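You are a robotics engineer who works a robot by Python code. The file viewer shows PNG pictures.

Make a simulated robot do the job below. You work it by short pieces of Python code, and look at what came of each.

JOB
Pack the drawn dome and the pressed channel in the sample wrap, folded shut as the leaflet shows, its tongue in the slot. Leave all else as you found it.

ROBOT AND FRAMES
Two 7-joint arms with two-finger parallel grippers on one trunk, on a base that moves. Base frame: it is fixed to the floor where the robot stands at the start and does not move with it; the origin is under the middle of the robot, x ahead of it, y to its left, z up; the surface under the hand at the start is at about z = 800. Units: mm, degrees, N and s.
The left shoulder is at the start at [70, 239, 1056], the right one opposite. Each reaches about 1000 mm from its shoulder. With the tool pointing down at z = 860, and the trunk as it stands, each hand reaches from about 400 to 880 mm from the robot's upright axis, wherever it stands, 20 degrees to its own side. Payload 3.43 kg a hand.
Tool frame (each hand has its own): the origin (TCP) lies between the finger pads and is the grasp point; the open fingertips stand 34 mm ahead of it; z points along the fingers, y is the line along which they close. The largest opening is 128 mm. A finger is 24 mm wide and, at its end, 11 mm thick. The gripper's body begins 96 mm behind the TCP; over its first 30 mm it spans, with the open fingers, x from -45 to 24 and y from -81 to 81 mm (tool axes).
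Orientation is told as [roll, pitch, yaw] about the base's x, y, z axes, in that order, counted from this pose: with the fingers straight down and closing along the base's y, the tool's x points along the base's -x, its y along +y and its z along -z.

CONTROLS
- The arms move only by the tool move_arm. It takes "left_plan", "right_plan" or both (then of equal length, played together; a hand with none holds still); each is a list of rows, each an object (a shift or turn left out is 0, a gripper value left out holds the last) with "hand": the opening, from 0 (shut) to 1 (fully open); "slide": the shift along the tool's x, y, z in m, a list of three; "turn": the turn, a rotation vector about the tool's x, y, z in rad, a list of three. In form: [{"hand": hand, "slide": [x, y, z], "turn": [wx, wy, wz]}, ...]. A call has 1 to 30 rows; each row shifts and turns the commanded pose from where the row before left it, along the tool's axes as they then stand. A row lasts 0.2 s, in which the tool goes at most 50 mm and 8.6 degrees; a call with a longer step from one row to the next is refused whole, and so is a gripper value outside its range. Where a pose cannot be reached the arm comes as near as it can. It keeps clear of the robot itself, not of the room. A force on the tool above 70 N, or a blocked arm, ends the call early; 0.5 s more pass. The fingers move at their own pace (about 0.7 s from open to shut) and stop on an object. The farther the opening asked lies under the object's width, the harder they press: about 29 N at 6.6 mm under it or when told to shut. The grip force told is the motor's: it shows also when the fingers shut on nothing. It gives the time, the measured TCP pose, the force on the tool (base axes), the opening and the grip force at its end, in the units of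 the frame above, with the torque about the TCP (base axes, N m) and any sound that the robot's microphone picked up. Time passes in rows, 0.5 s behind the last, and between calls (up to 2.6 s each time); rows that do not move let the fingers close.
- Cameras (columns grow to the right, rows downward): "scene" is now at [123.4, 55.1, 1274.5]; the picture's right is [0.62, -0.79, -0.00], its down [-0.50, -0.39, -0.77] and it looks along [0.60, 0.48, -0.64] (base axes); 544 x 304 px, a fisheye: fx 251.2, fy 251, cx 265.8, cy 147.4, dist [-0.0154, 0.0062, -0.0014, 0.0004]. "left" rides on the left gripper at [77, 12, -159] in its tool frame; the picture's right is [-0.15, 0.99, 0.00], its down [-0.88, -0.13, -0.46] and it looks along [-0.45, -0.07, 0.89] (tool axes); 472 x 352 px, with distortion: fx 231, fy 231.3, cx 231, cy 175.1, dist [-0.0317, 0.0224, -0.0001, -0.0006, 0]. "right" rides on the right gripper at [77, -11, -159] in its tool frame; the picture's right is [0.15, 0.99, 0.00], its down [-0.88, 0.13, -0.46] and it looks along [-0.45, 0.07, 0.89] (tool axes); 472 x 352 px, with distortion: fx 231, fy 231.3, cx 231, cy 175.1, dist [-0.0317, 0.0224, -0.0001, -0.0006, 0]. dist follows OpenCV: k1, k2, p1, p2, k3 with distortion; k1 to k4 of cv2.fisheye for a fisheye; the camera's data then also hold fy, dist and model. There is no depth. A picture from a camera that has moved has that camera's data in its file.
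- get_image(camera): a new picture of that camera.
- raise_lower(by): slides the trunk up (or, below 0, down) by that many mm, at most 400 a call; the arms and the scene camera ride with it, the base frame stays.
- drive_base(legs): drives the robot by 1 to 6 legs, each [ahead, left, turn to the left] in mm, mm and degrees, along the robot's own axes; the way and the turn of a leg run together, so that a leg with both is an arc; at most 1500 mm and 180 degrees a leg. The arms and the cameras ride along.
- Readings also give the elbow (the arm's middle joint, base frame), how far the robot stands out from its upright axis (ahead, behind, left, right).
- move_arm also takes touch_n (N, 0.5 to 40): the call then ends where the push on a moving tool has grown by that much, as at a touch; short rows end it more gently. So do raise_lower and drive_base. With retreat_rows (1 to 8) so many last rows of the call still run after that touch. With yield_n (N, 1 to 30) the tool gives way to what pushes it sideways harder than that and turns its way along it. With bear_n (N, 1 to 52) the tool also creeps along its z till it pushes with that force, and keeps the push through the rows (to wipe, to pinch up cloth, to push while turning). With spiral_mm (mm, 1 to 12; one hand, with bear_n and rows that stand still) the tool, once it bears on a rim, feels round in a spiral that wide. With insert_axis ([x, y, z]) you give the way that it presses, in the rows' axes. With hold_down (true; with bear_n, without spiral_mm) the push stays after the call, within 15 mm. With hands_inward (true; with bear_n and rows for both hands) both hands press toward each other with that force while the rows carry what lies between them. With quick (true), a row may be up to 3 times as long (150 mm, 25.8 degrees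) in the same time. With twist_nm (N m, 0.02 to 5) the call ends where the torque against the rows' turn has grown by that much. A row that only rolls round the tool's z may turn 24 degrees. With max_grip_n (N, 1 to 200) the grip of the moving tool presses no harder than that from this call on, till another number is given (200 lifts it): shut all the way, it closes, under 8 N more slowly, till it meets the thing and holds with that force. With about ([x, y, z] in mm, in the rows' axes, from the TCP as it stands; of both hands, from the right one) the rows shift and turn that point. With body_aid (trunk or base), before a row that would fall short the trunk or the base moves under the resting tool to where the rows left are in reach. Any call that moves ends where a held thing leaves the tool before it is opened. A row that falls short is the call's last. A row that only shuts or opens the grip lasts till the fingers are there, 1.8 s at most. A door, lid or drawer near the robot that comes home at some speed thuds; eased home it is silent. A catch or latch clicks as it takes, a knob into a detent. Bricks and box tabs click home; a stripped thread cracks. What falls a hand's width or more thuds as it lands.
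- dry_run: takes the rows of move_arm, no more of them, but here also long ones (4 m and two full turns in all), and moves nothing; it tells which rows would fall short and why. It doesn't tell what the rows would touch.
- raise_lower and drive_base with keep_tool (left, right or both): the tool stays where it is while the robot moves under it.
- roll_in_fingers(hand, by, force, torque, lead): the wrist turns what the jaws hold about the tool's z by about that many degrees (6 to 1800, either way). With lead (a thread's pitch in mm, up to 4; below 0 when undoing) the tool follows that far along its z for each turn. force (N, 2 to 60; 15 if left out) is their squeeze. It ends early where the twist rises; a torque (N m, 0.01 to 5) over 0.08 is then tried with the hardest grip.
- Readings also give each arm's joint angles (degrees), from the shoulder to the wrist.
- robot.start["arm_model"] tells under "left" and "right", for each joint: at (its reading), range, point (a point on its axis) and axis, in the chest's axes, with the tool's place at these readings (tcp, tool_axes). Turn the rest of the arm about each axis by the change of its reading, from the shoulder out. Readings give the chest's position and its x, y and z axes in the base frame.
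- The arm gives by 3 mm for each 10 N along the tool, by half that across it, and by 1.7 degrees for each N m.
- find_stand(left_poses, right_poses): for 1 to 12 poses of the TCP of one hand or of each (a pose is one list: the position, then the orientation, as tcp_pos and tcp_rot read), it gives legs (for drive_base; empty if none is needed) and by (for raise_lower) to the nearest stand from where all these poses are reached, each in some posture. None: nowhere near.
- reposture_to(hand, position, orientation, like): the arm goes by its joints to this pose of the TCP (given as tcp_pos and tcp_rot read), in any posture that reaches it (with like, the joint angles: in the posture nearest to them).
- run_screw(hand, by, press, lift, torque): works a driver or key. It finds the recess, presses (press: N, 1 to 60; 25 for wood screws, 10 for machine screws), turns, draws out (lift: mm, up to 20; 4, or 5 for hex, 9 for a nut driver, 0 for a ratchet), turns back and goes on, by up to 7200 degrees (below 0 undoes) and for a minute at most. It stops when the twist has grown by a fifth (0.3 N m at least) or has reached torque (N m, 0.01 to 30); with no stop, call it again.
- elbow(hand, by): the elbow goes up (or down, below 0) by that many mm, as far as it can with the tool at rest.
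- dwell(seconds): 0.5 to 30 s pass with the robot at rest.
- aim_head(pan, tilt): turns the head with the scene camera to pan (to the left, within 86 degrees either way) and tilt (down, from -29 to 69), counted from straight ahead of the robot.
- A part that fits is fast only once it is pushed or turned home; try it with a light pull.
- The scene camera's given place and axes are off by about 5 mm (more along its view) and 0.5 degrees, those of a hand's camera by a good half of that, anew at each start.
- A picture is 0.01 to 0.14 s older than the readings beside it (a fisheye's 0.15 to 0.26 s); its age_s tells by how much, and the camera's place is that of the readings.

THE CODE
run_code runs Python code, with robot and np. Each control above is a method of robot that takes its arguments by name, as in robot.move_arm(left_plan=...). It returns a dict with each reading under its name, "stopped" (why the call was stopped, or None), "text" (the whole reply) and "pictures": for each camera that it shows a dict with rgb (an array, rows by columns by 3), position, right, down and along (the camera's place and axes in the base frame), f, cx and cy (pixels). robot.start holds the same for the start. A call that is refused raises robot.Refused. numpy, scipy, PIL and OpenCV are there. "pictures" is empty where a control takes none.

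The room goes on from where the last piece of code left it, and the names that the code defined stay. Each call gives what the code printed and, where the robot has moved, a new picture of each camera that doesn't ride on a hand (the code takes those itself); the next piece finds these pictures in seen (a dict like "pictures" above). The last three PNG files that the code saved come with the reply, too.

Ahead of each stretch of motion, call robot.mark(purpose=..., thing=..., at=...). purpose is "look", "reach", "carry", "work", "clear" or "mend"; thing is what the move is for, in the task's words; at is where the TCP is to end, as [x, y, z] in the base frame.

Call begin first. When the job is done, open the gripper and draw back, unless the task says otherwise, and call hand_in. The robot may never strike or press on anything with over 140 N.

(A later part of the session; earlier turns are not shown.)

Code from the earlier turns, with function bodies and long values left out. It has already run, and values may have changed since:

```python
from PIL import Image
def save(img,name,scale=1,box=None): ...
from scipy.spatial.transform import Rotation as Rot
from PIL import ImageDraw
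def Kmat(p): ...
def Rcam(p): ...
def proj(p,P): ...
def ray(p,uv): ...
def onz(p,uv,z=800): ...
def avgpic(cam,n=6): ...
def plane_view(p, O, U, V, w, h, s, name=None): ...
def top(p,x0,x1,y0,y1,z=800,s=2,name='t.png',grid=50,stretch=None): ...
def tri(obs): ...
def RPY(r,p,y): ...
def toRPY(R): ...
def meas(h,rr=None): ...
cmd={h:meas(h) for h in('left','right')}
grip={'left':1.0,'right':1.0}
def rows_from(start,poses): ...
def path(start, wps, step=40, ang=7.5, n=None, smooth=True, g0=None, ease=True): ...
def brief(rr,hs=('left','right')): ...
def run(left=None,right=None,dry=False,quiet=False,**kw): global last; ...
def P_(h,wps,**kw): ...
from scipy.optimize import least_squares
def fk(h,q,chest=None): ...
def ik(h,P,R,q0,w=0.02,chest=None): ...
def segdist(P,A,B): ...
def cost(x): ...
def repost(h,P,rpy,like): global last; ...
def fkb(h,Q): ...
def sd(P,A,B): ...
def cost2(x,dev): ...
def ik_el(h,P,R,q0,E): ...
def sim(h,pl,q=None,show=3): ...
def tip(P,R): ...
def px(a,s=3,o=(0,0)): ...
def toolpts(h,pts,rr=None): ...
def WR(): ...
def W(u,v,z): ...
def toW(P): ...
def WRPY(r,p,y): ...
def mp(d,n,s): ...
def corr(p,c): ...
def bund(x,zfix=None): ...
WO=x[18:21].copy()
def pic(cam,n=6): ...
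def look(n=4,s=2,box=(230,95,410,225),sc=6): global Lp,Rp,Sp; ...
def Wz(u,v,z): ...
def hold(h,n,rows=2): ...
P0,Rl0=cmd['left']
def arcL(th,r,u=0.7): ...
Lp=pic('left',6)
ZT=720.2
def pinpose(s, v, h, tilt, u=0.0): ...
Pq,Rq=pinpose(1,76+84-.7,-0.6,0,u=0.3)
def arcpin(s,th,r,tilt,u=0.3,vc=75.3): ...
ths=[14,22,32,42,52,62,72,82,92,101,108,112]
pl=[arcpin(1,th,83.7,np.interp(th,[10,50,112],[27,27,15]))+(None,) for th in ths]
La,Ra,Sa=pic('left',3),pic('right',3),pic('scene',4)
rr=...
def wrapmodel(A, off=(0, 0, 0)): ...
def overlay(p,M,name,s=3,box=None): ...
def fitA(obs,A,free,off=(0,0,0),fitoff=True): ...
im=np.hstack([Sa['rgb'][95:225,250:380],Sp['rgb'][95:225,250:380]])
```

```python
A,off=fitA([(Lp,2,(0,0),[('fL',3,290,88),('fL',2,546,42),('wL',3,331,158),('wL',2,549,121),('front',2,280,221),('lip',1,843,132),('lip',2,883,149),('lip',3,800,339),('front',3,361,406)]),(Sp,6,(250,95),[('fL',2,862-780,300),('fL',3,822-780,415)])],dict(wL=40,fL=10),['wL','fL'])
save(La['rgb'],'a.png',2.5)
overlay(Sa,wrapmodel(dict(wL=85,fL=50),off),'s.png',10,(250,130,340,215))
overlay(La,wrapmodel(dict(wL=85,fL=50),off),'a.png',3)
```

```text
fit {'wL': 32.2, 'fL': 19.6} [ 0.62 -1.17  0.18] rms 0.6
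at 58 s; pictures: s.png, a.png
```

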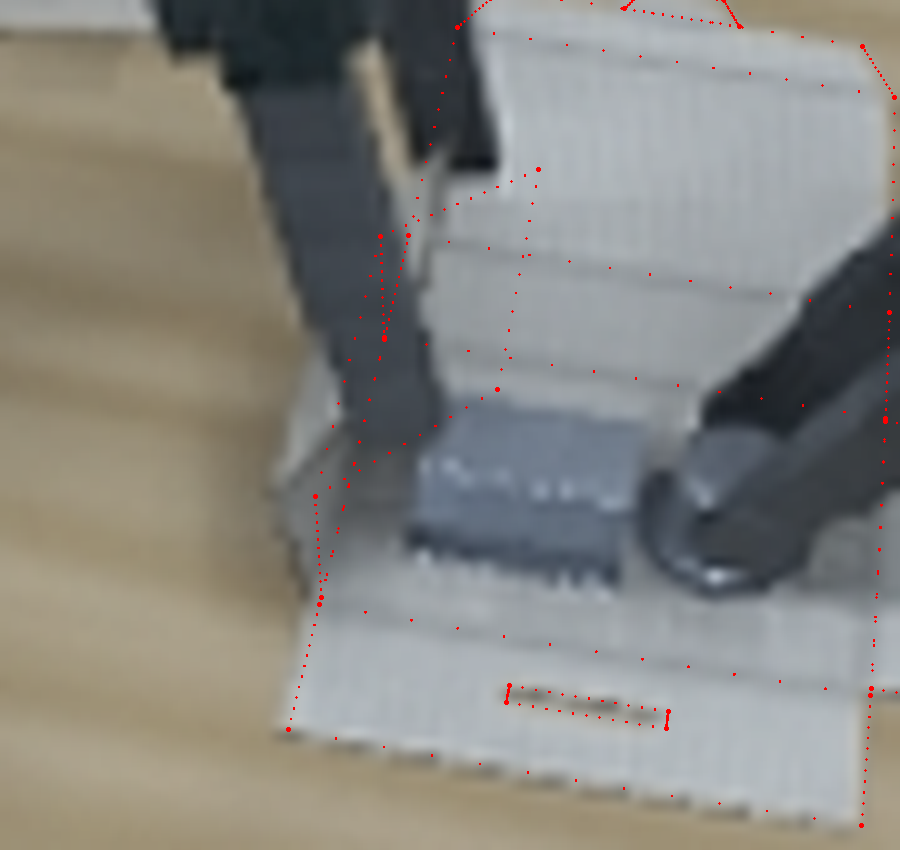

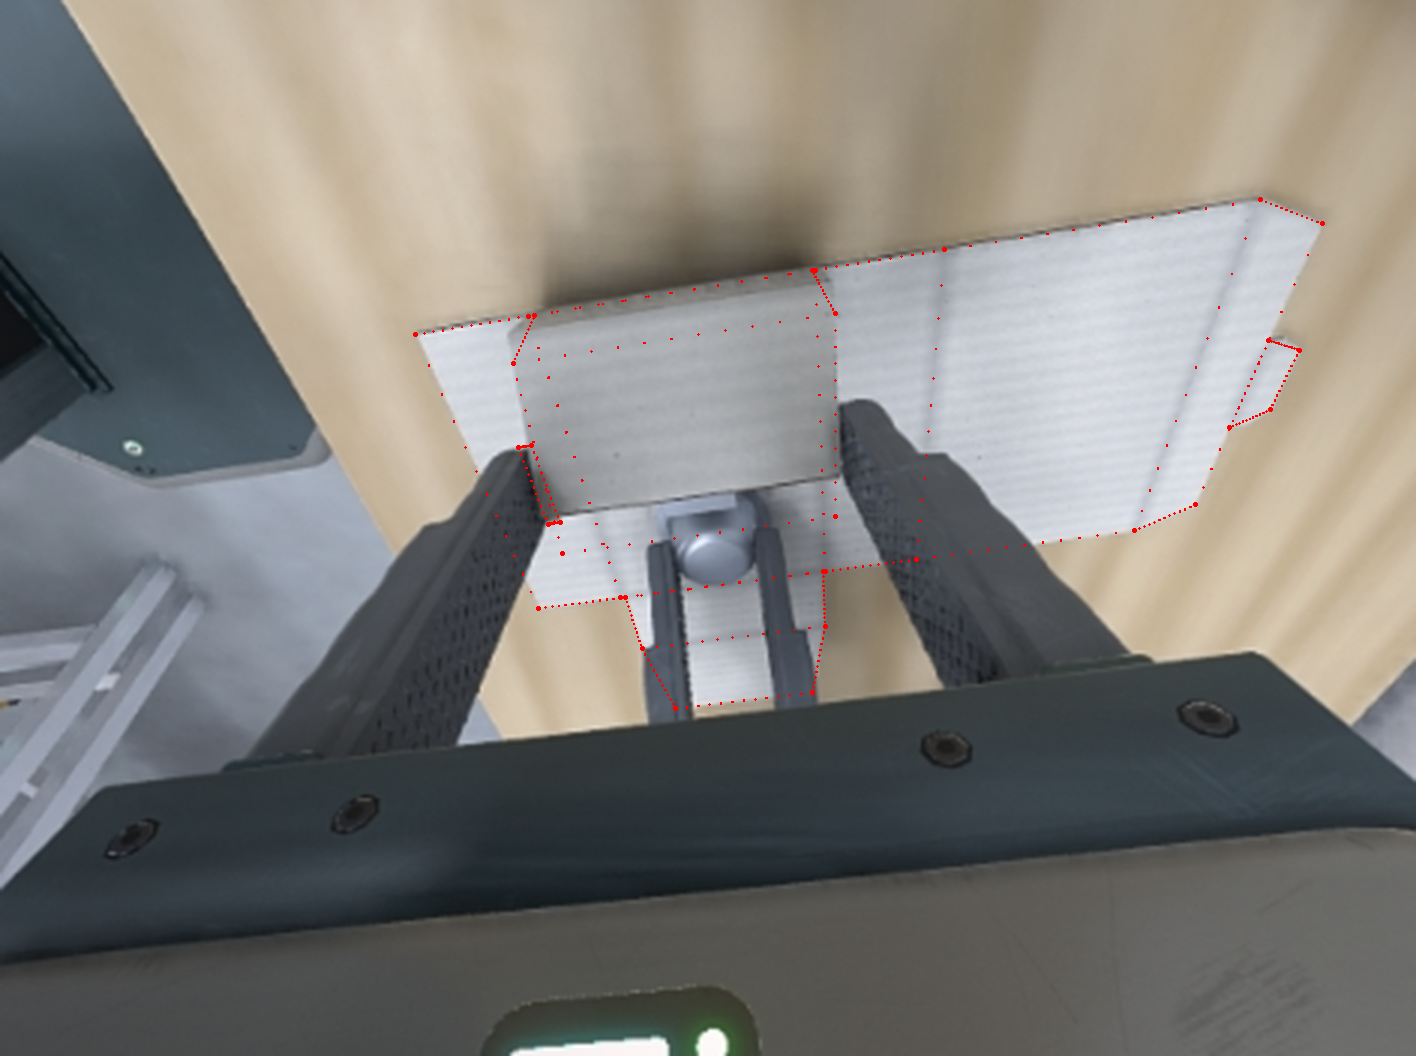

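```python
Ah,_=fitA([(La,3,(0,0),[('fL',3,553,515),('fL',2,838,475),('wL',3,511,331),('wL',2,834,281),('front',2,418,334),('lip',1,1262,198),('lip',2,1322,223)]),(Sa,10,(250,130),[('wL',3,277,492),('fL',2,447,150)])],dict(wL=75,fL=50),['wL','fL'])
```

```text
fit {'wL': 70.5, 'fL': 53.6} [ 1.67 -1.56  0.25] rms 1.01
at 58 s; pictures: none, as the robot has not moved
```

```python
def fpt(w,al,d,vc=75.0):
    w,al=np.radians([w,al]); return np.array([vc+42.3*np.cos(w)+d*np.cos(al)+np.sin(al),1+42.3*np.sin(w)+d*np.sin(al)-np.cos(al)])
def stroke(s,t=18,vc=75.0,wmax=129,g=.22,u=0):
    io=24*np.array([-np.cos(np.radians(t)),np.sin(np.radians(t))])
    pts=[fpt(w,a,d,vc) for w,a,d in[(45,72,46),(60,95,49),(75,116,50),(90,133,50),(105,150,50),(116,162,50)]]
    pts+=[fpt(w,a,d,vc)+io for w,a,d in[(wmax-4,167,26),(wmax,170,26),(wmax,171,26),(120,177,26),(105,183,25),(90,187,24),(76,190,23),(66,192,22),(64,192,22)]]
    return [pinpose(s,v,z,t,u)+(g,) for v,z in pts]
st=stroke(1)
robot.mark(purpose='work',thing='left side wall and flap of the sample wrap (fold in)',at=list(map(float,st[-1][0])))
pre=[pinpose(1,v,z,t)+(g,) for v,z,t,g in[(70,84,16,.82),(110,88,17,.7),(148,86,18,.45),(163,72,18,.22),(158,56,18,.22),(140,59,18,.22)]]
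rr=run(left=pre+st,dry=True)
if 'every row' in rr['text']:
    rr=run(left=pre+st+[st[-1]],max_grip_n=200); brief(rr,['right']); look()
```

```text
every row is in reach
t 63.0 stopped: None
  left [654.0, 423.2, 792.8] [0.0, -18.1, -80.9] F [-0.5, 0.1, 1.4] T [-0.02, 0.01, -0.01] w 28.6 0.2 err [ 2.71 -0.19  1.13] q [74.0, 31.5, -72.6, 100.3, 85.2, -84.2, -24.0]
  > left joints allow a turn about the tool's z of: [140.0, -200.0]
t 63.0 stopped: None
  right [671.3, 307.2, 767.4] [-0.2, -28.2, 99.1] F [-0.9, -0.5, 18.6] T [0.22, 0.09, 0.02] w 33.6 28.7 err [-0.8  0.  -1.6] q [72.0, 32.5, -75.9, 99.5, 88.0, -71.0, -27.2]
  > left joints allow a turn about the tool's z of: [140.0, -200.0]
at 63 s; pictures: scene, lh.png, rh.png, s.png
```

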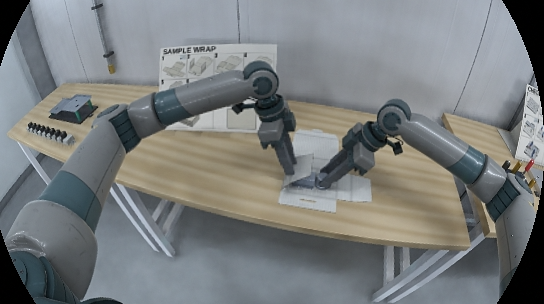

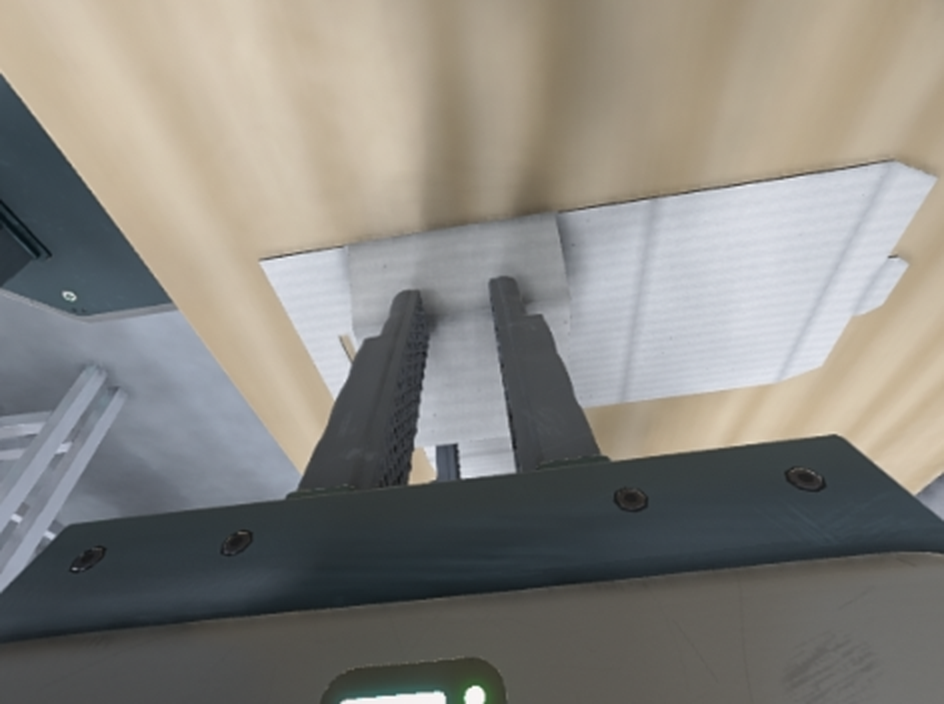

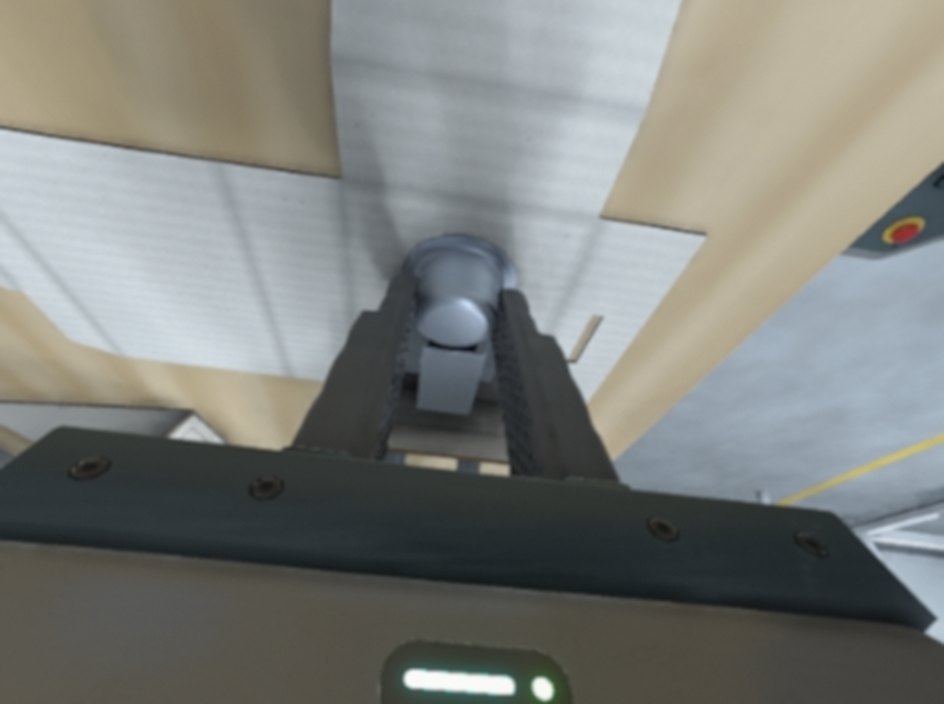

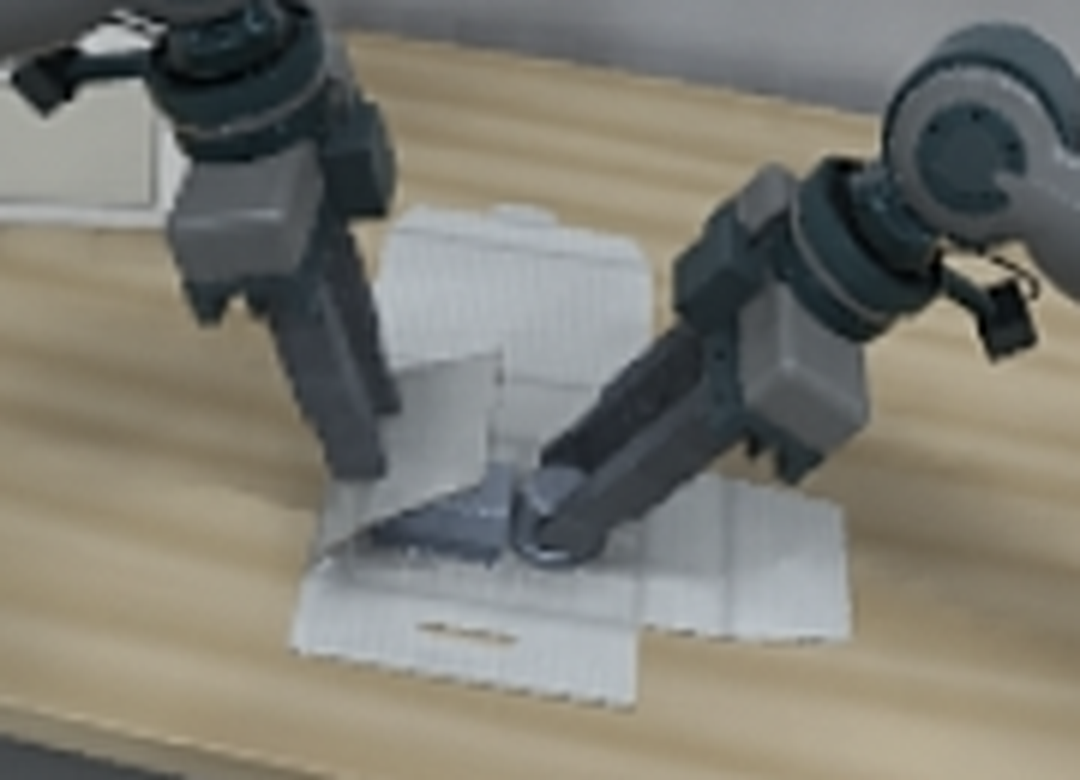

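```python
Ah,off=fitA([(Lp,2,(0,0),[('front',2,261,262),('lip',1,892,161),('lip',2,936,179),('lip',3,822,366),('wL',1,557,212)]),(Sp,6,(230,95),[('fL',2,500,350),('fL',3,487,482),('wL',3,362,530)])],dict(wL=125,fL=30),['wL','fL'])
pl=[pinpose(1,v,z,t,.5)+(g,) for v,z,t,g in[(55,43,20,.3),(70,50,25,.45),(84,59,30,.6),(93,68,34,.72),(96,72,35,.78)]]
rr=run(left=pl); look()
overlay(Sp,wrapmodel(dict(wL=80,fL=25),off),'s.png',8,(250,120,380,220))
```

```text
fit {'wL': 117.3, 'fL': 30.5} [ 0.71 -0.98  0.15] rms 0.7
t 64.6 stopped: None
  left [645.0, 477.4, 812.5] [-0.2, -34.8, -80.8] F [0.1, -0.1, -0.2] T [0.01, -0.01, 0.01] w 99.7 0.1 err [ 1.96  0.22 -0.67] q [67.7, 43.0, -64.4, 101.6, 96.4, -74.3, -37.0]
  > left joints allow a turn about the tool's z of: [130.0, -210.0]
at 65 s; pictures: scene, lh.png, rh.png, s.png
```

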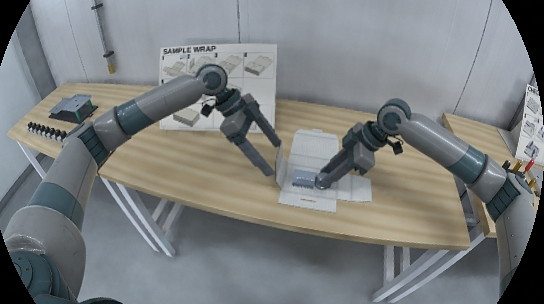

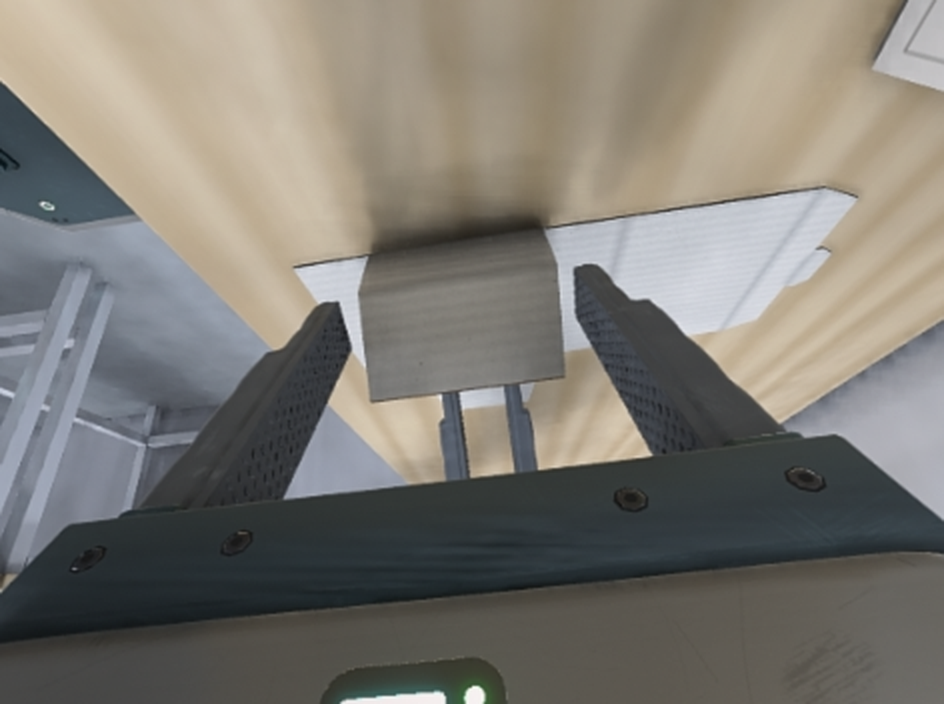

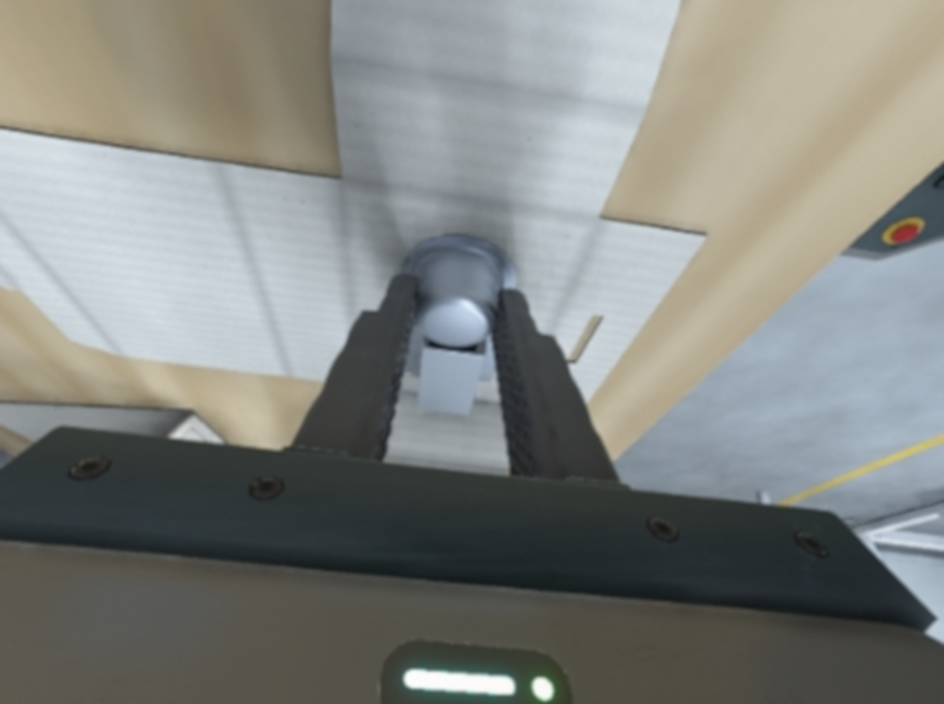

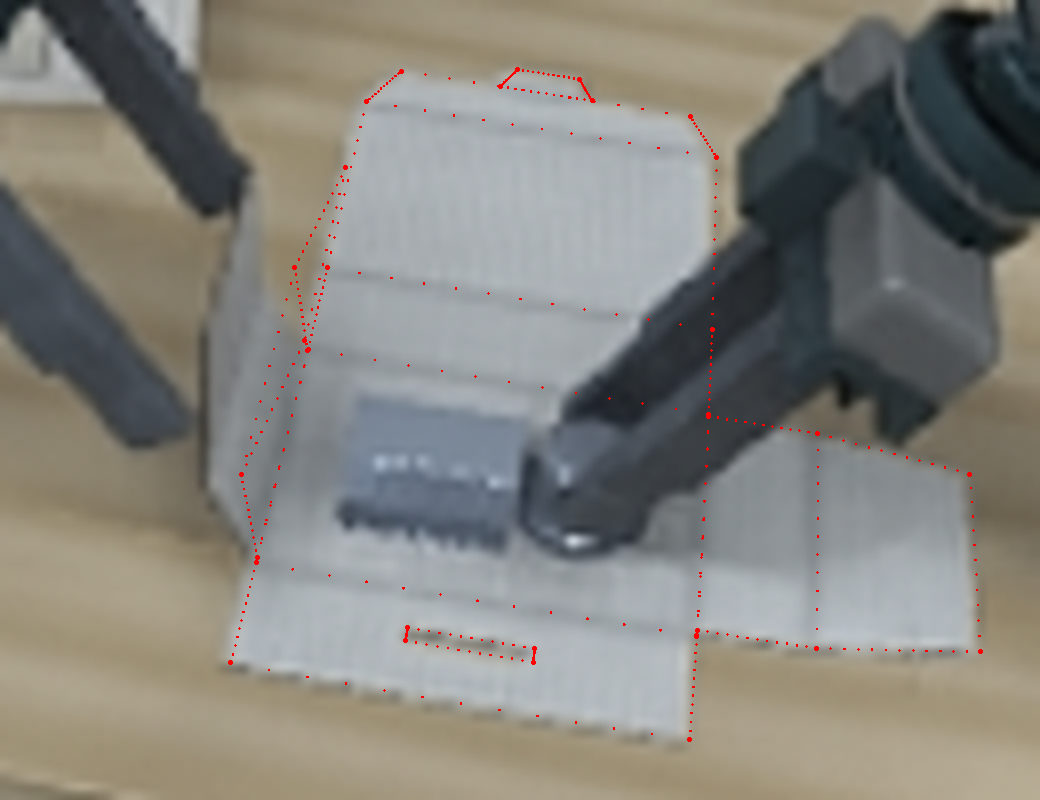

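```python
A,off=fitA([(Lp,2,(0,0),[('front',2,293,267),('lip',1,823,187),('lip',2,858,197),('fL',3,371,401),('fL',2,565,377),('wL',3,359,291),('wL',2,557,263),('wL',1,544,227)]),(Sp,8,(250,120),[('fL',2,253,168),('fL',3,203,335),('wL',3,205,482)])],dict(wL=60,fL=30),['wL','fL'])
```

```text
fit {'wL': 64.6, 'fL': 22.9} [0.12 0.38 0.09] rms 0.52
at 65 s; pictures: none, as the robot has not moved
```

```python
def opose(s,v,h,tilt,u=0.0):
    R=WRPY(0,-tilt,-90*s); return (Wz(u,s*v,ZT+h)-R@np.array([12,0,34.]),R)
g=84/128
pre=[opose(1,v,z,35,-.8)+(gg,) for v,z,gg in[(104,72,.74),(93,82,.70),(91,82,g),(91,82,g)]]
fl=[opose(1,v,z,35,-.5)+(g,) for v,z in[(84,77),(63,72),(40,56),(32,35),(34,18),(36,11)]]
robot.mark(purpose='work',thing='left flap of the sample wrap (fold down)',at=list(map(float,fl[-1][0])))
rr=run(left=pre+fl); brief(rr,['right'])
La,Ra,Sa=pic('left',1),pic('right',1),pic('scene',2)
save(La['rgb'],'lh.png',2);save(Ra['rgb'],'rh.png',2)
overlay(Sa,wrapmodel(dict(wL=64,fL=126),off),'s.png',8,(250,120,380,220))
```

```text
t 66.6 stopped: stopped in row 8 (left hand): the held thing left the tool; the commanded pose is now the measured one
  left [656.2, 398.0, 799.8] [-0.2, -34.8, -80.8] F [1.1, 0.5, 1.1] T [-0.03, 0.01, 0.01] w 83.7 0.0 err [ 1.35 -0.4  33.87] q [67.7, 34.5, -66.6, 100.9, 90.5, -72.4, -29.8]
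  > left joints allow a turn about the tool's z of: [140.0, -200.0]
  > stopped in row 8 (left hand): the held thing left the tool; the commanded pose is now the measured one
t 66.6 stopped: stopped in row 8 (left hand): the held thing left the tool; the commanded pose is now the measured one
  right [671.1, 307.3, 767.3] [-0.2, -28.2, 99.1] F [-1.0, -1.1, 16.0] T [0.25, 0.15, 0.01] w 33.6 28.8 err [-1.   0.1 -1.7] q [72.1, 32.5, -75.9, 99.5, 88.1, -71.1, -27.2]
  > left joints allow a turn about the tool's z of: [140.0, -200.0]
  > stopped in row 8 (left hand): the held thing left the tool; the commanded pose is now the measured one
at 67 s; pictures: scene, lh.png, rh.png, s.png
```

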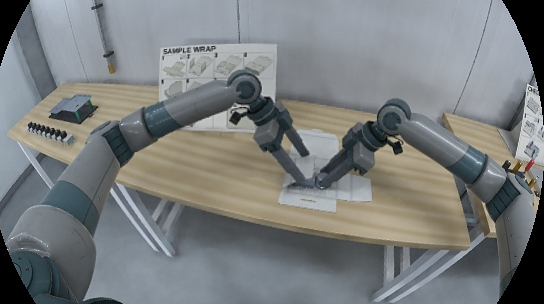

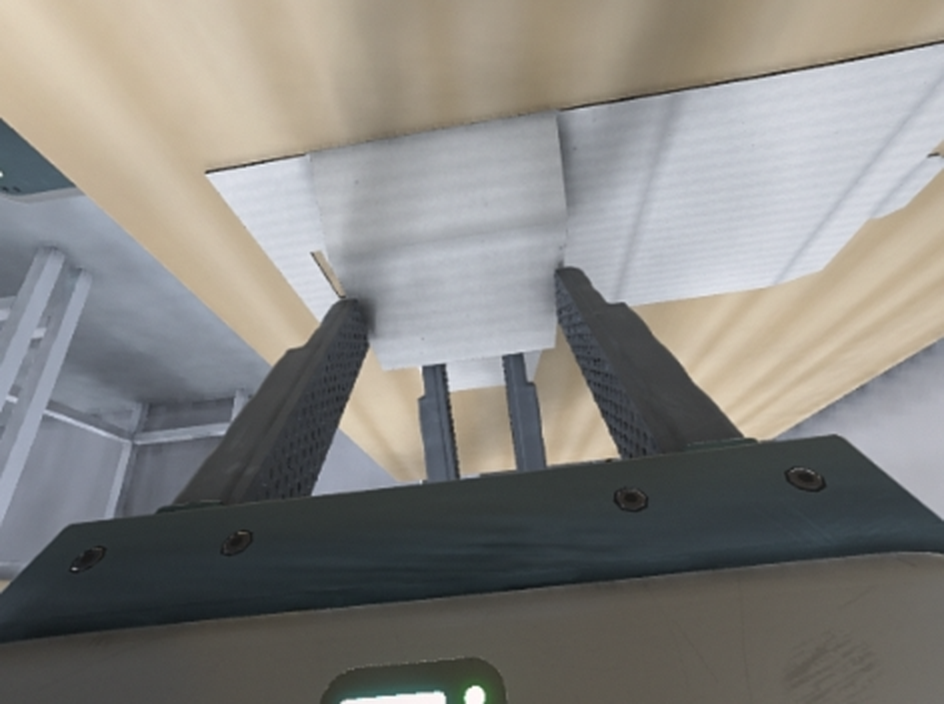

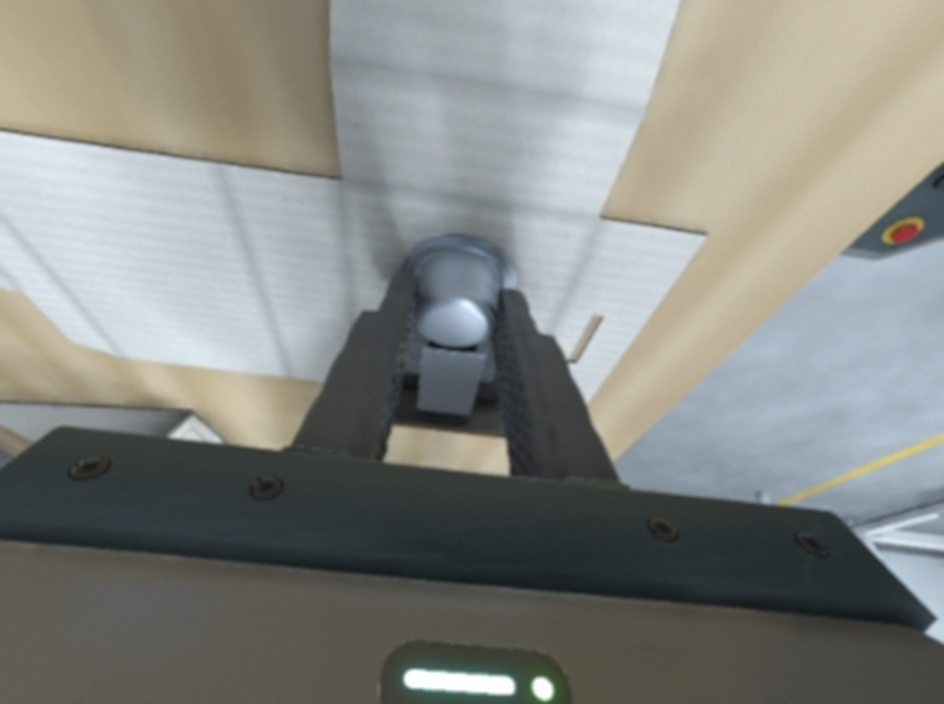

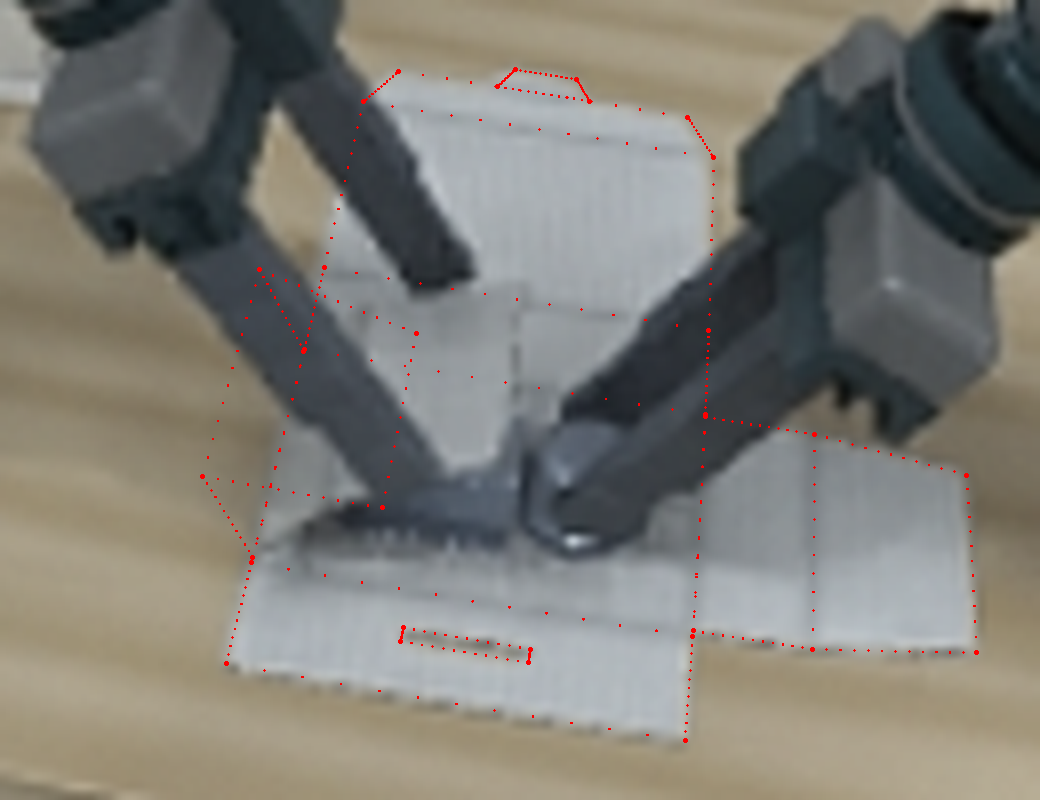

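```python
robot.mark(purpose='mend',thing='left flap of the sample wrap (take it deeper)',at=list(map(float,opose(1,82,63,48)[0])))
grip['left']=g
pl=[opose(1,v,z,t,-.8)+(gg,) for v,z,t,gg in[(42,50,37,.8),(56,59,41,.8),(72,64,45,.8),(81,64,48,.8)]]
rr=run(left=pl); look()
print(toW(toolpts('left',[[12,0,34]])))
```

```text
t 68.0 stopped: None
  left [647.1, 451.4, 816.8] [0.2, -48.3, -80.9] F [0.3, -0.2, 0.1] T [0.01, -0.01, -0.02] w 102.7 0.0 err [0.99 1.17 0.93] q [60.2, 42.9, -58.2, 101.1, 101.8, -66.4, -43.1]
  > left joints allow a turn about the tool's z of: [130.0, -220.0]
[[ 0.44 81.83 63.56]]
at 68 s; pictures: scene, lh.png, rh.png, s.png
```

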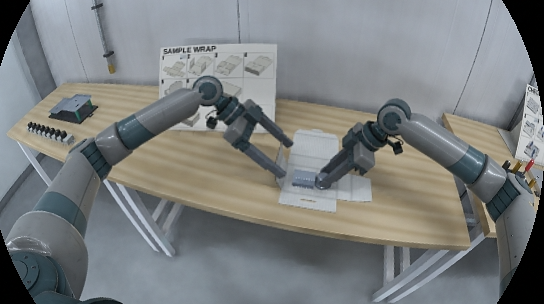

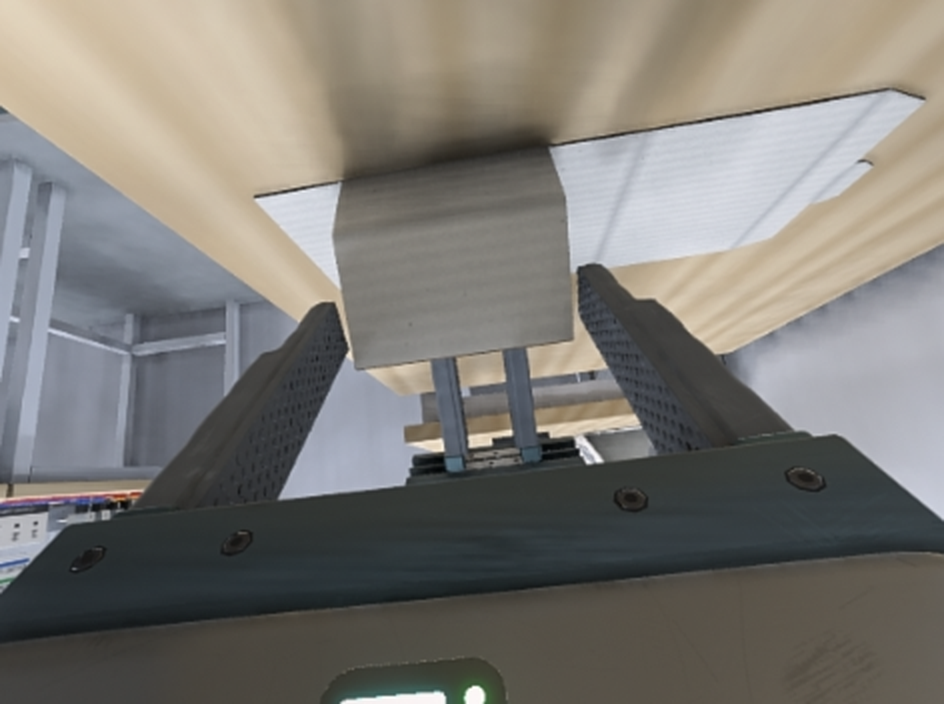

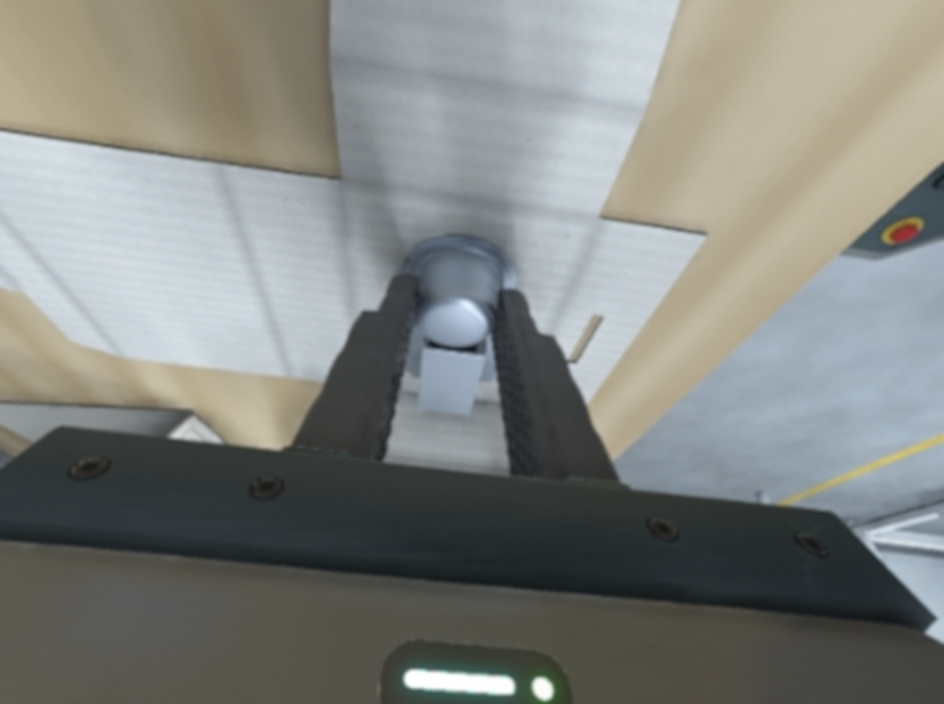

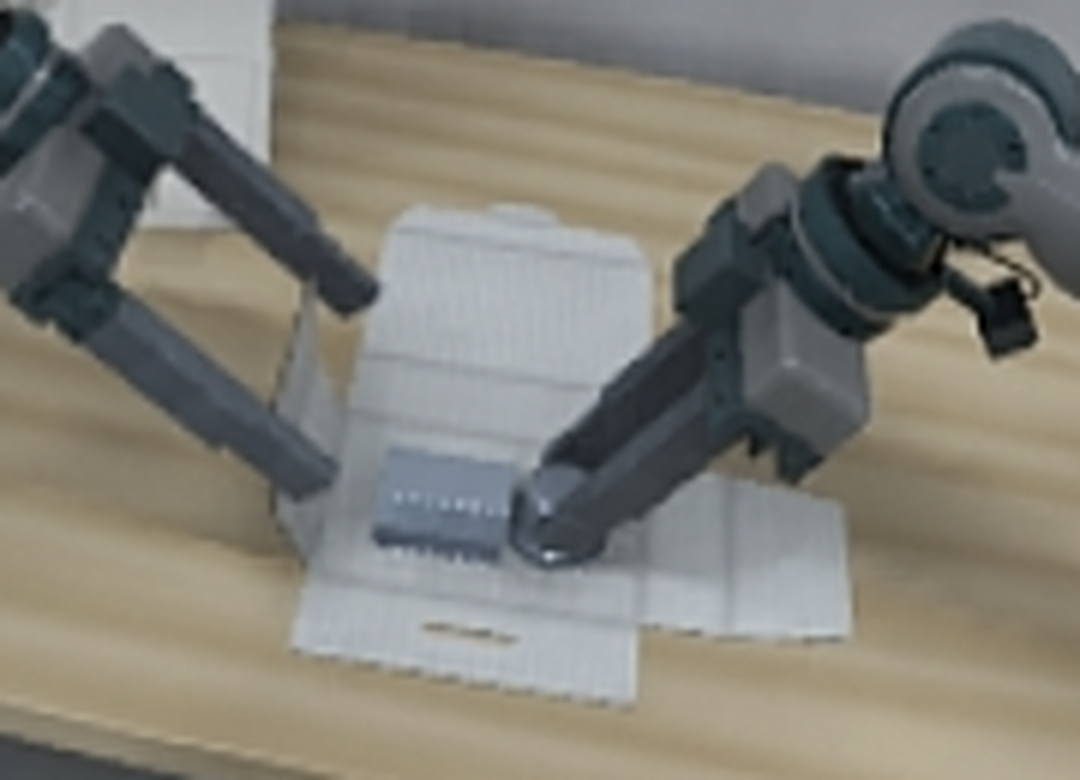

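```python
g=87.3/128
fl=[opose(1,v,z,48,-.8)+(g,) for v,z in[(81,64),(76,63.5),(62,61),(45,50.8),(35,33.8),(33.7,18.3),(33,10.5)]]
robot.mark(purpose='work',thing='left flap of the sample wrap (fold down)',at=list(map(float,fl[-1][0])))
rr=run(left=fl); brief(rr,['right'])
La,Ra,Sa=pic('left',1),pic('right',1),pic('scene',2)
save(La['rgb'],'lh.png',2);save(Ra['rgb'],'rh.png',2)
overlay(Sa,wrapmodel(dict(wL=64,fL=126),off),'s.png',8,(250,120,380,220))
```

```text
t 70.4 stopped: None
  left [655.3, 401.5, 768.0] [0.5, -48.3, -81.1] F [0.9, -0.2, 13.7] T [0.04, 0.01, 0.02] w 89.0 7.4 err [ 1.48 -1.35  5.63] q [57.8, 37.7, -61.8, 99.2, 96.3, -61.7, -42.0]
  > left joints allow a turn about the tool's z of: [130.0, -250.0]
t 70.4 stopped: None
  right [671.0, 307.3, 767.3] [-0.2, -28.2, 99.2] F [0.5, -1.1, 18.1] T [0.25, 0.13, 0.08] w 33.6 29.0 err [-1.1  0.1 -1.7] q [72.1, 32.4, -75.9, 99.3, 88.1, -71.0, -27.4]
  > left joints allow a turn about the tool's z of: [130.0, -250.0]
at 70 s; pictures: scene, lh.png, rh.png, s.png
```

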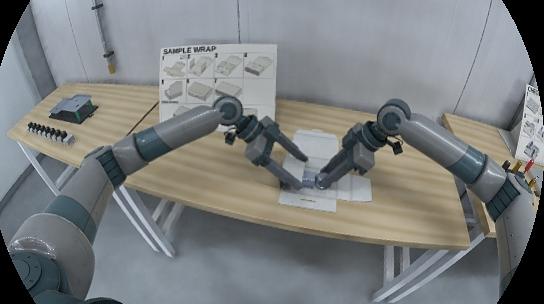

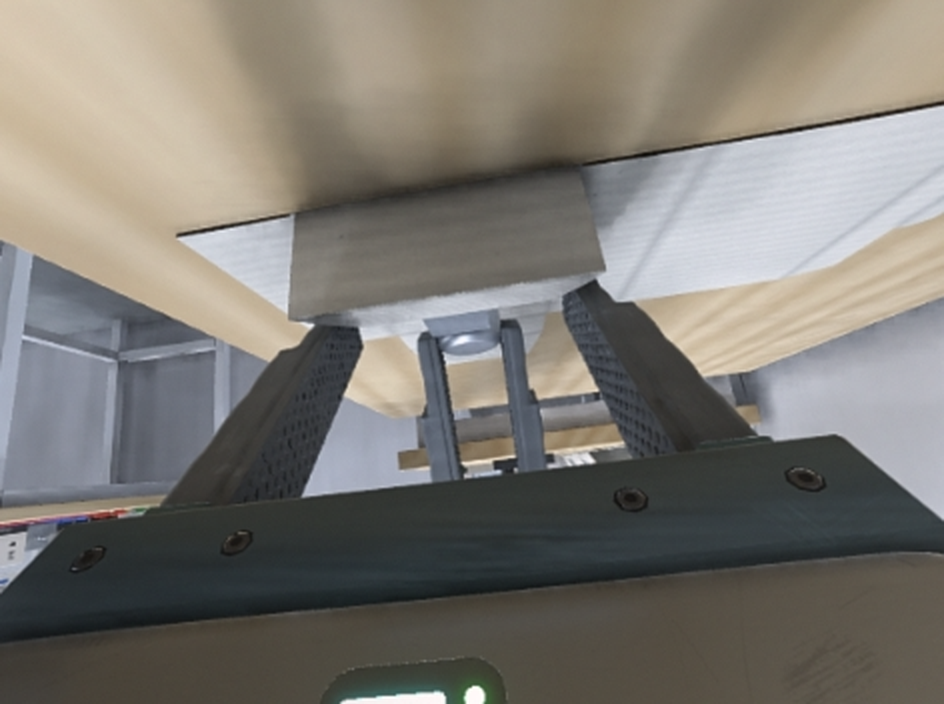

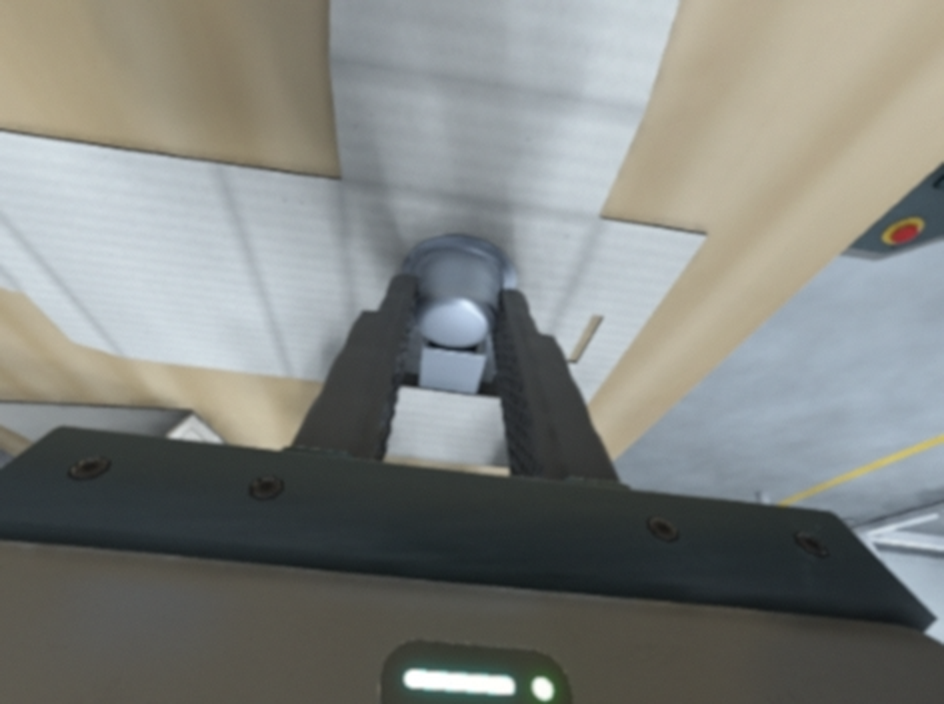

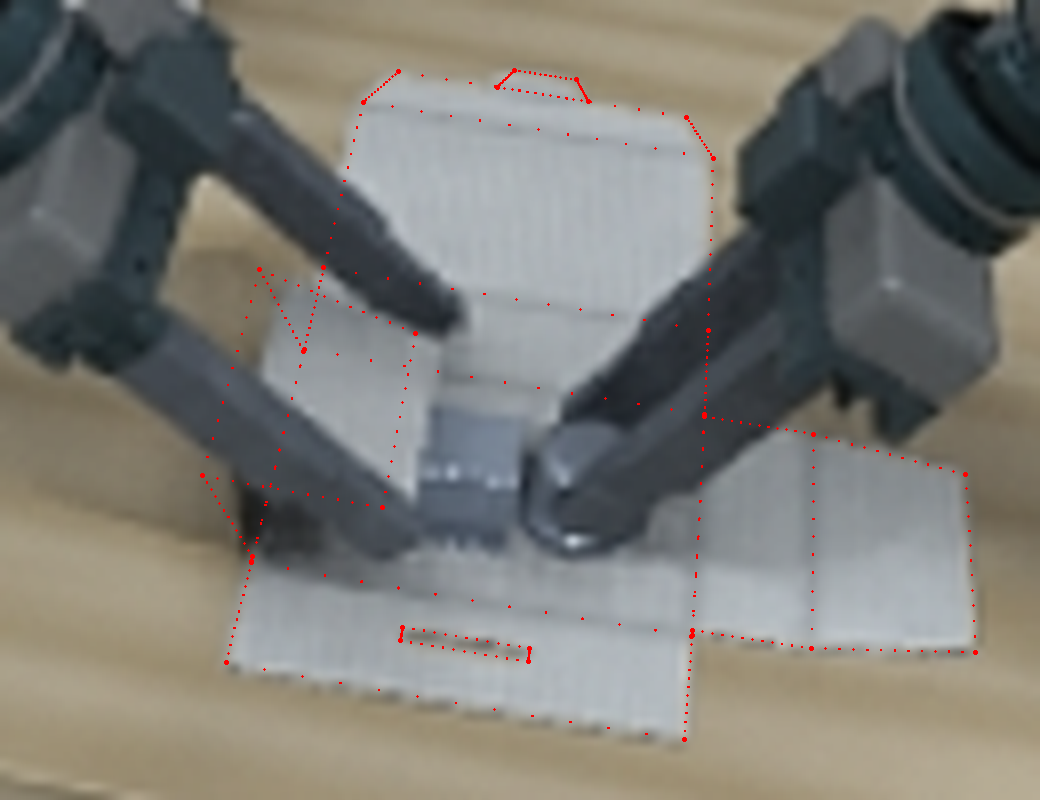

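```python
Ah,off=fitA([(La,2,(0,0),[('front',2,177,237),('wL',3,289,319),('wL',2,606,271),('wL',1,581,166),('wL',0,294,213)]),(Sa,8,(250,120),[('fL',2,442,345)]),(Ra,2,(0,0),[('front',3,705,234),('wR',0,602,218),('wR',1,340,178)])],dict(wL=80,fL=115),['wL','fL'])
cmd['left']=meas('left')
robot.mark(purpose='work',thing='sample wrap (hold it down by the left flap)',at=list(map(float,cmd['left'][0])))
rr=hold('left',10)
cmd['right']=meas('right'); P0,R0_=cmd['right']
Pq,Rq=pinpose(-1,76+84,4,0,u=0.3)
robot.mark(purpose='reach',thing='right flap of the sample wrap',at=list(map(float,Pq)))
pr=[(P0+[0,0,1],R0_,.5)]+path((P0+[0,0,1],R0_),[pinpose(-1,140,22,5)+(.82,),(Pq,Rq,.82)],n=7,g0=.55)
rr=run(right=pr); brief(rr,['left']); look()
```

```text
fit {'wL': 79.6, 'fL': 116.7} [-0.18  0.35  0.43] rms 0.94
t 71.0 stopped: None
  left [655.4, 401.4, 767.6] [0.5, -48.3, -81.0] F [0.8, -1.3, 11.1] T [0.01, -0.1, 0.14] w 88.9 7.2 err [ 0.1 -0.1 -0.4] q [57.9, 37.7, -61.8, 99.2, 96.3, -61.8, -42.0]
  > left_mean force: [0.66, -1.45, 11.65]
  > right_mean force: [-0.2, -0.19, 17.62]
  > left joints allow a turn about the tool's z of: [130.0, -250.0]
t 73.1 stopped: None
  right [689.4, 185.6, 754.7] [0.0, 0.6, 99.4] F [-1.1, 2.9, 4.5] T [0.2, -0.16, 0.18] w 104.1 0.1 err [-1.21  1.92 -3.5 ] q [80.3, 34.8, -86.0, 100.5, 81.6, -90.4, -24.8]
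  > right joints allow a turn about the tool's z of: [200.0, -140.0]
t 73.1 stopped: None
  left [655.7, 403.8, 767.8] [0.1, -48.2, -80.8] F [0.2, -0.7, 9.5] T [0.02, 0.04, 0.0] w 89.0 7.3 err [0.3 2.4 0.2] q [57.8, 37.7, -61.9, 99.2, 96.3, -61.9, -41.9]
  > right joints allow a turn about the tool's z of: [200.0, -140.0]
at 73 s; pictures: scene, lh.png, rh.png, s.png
```

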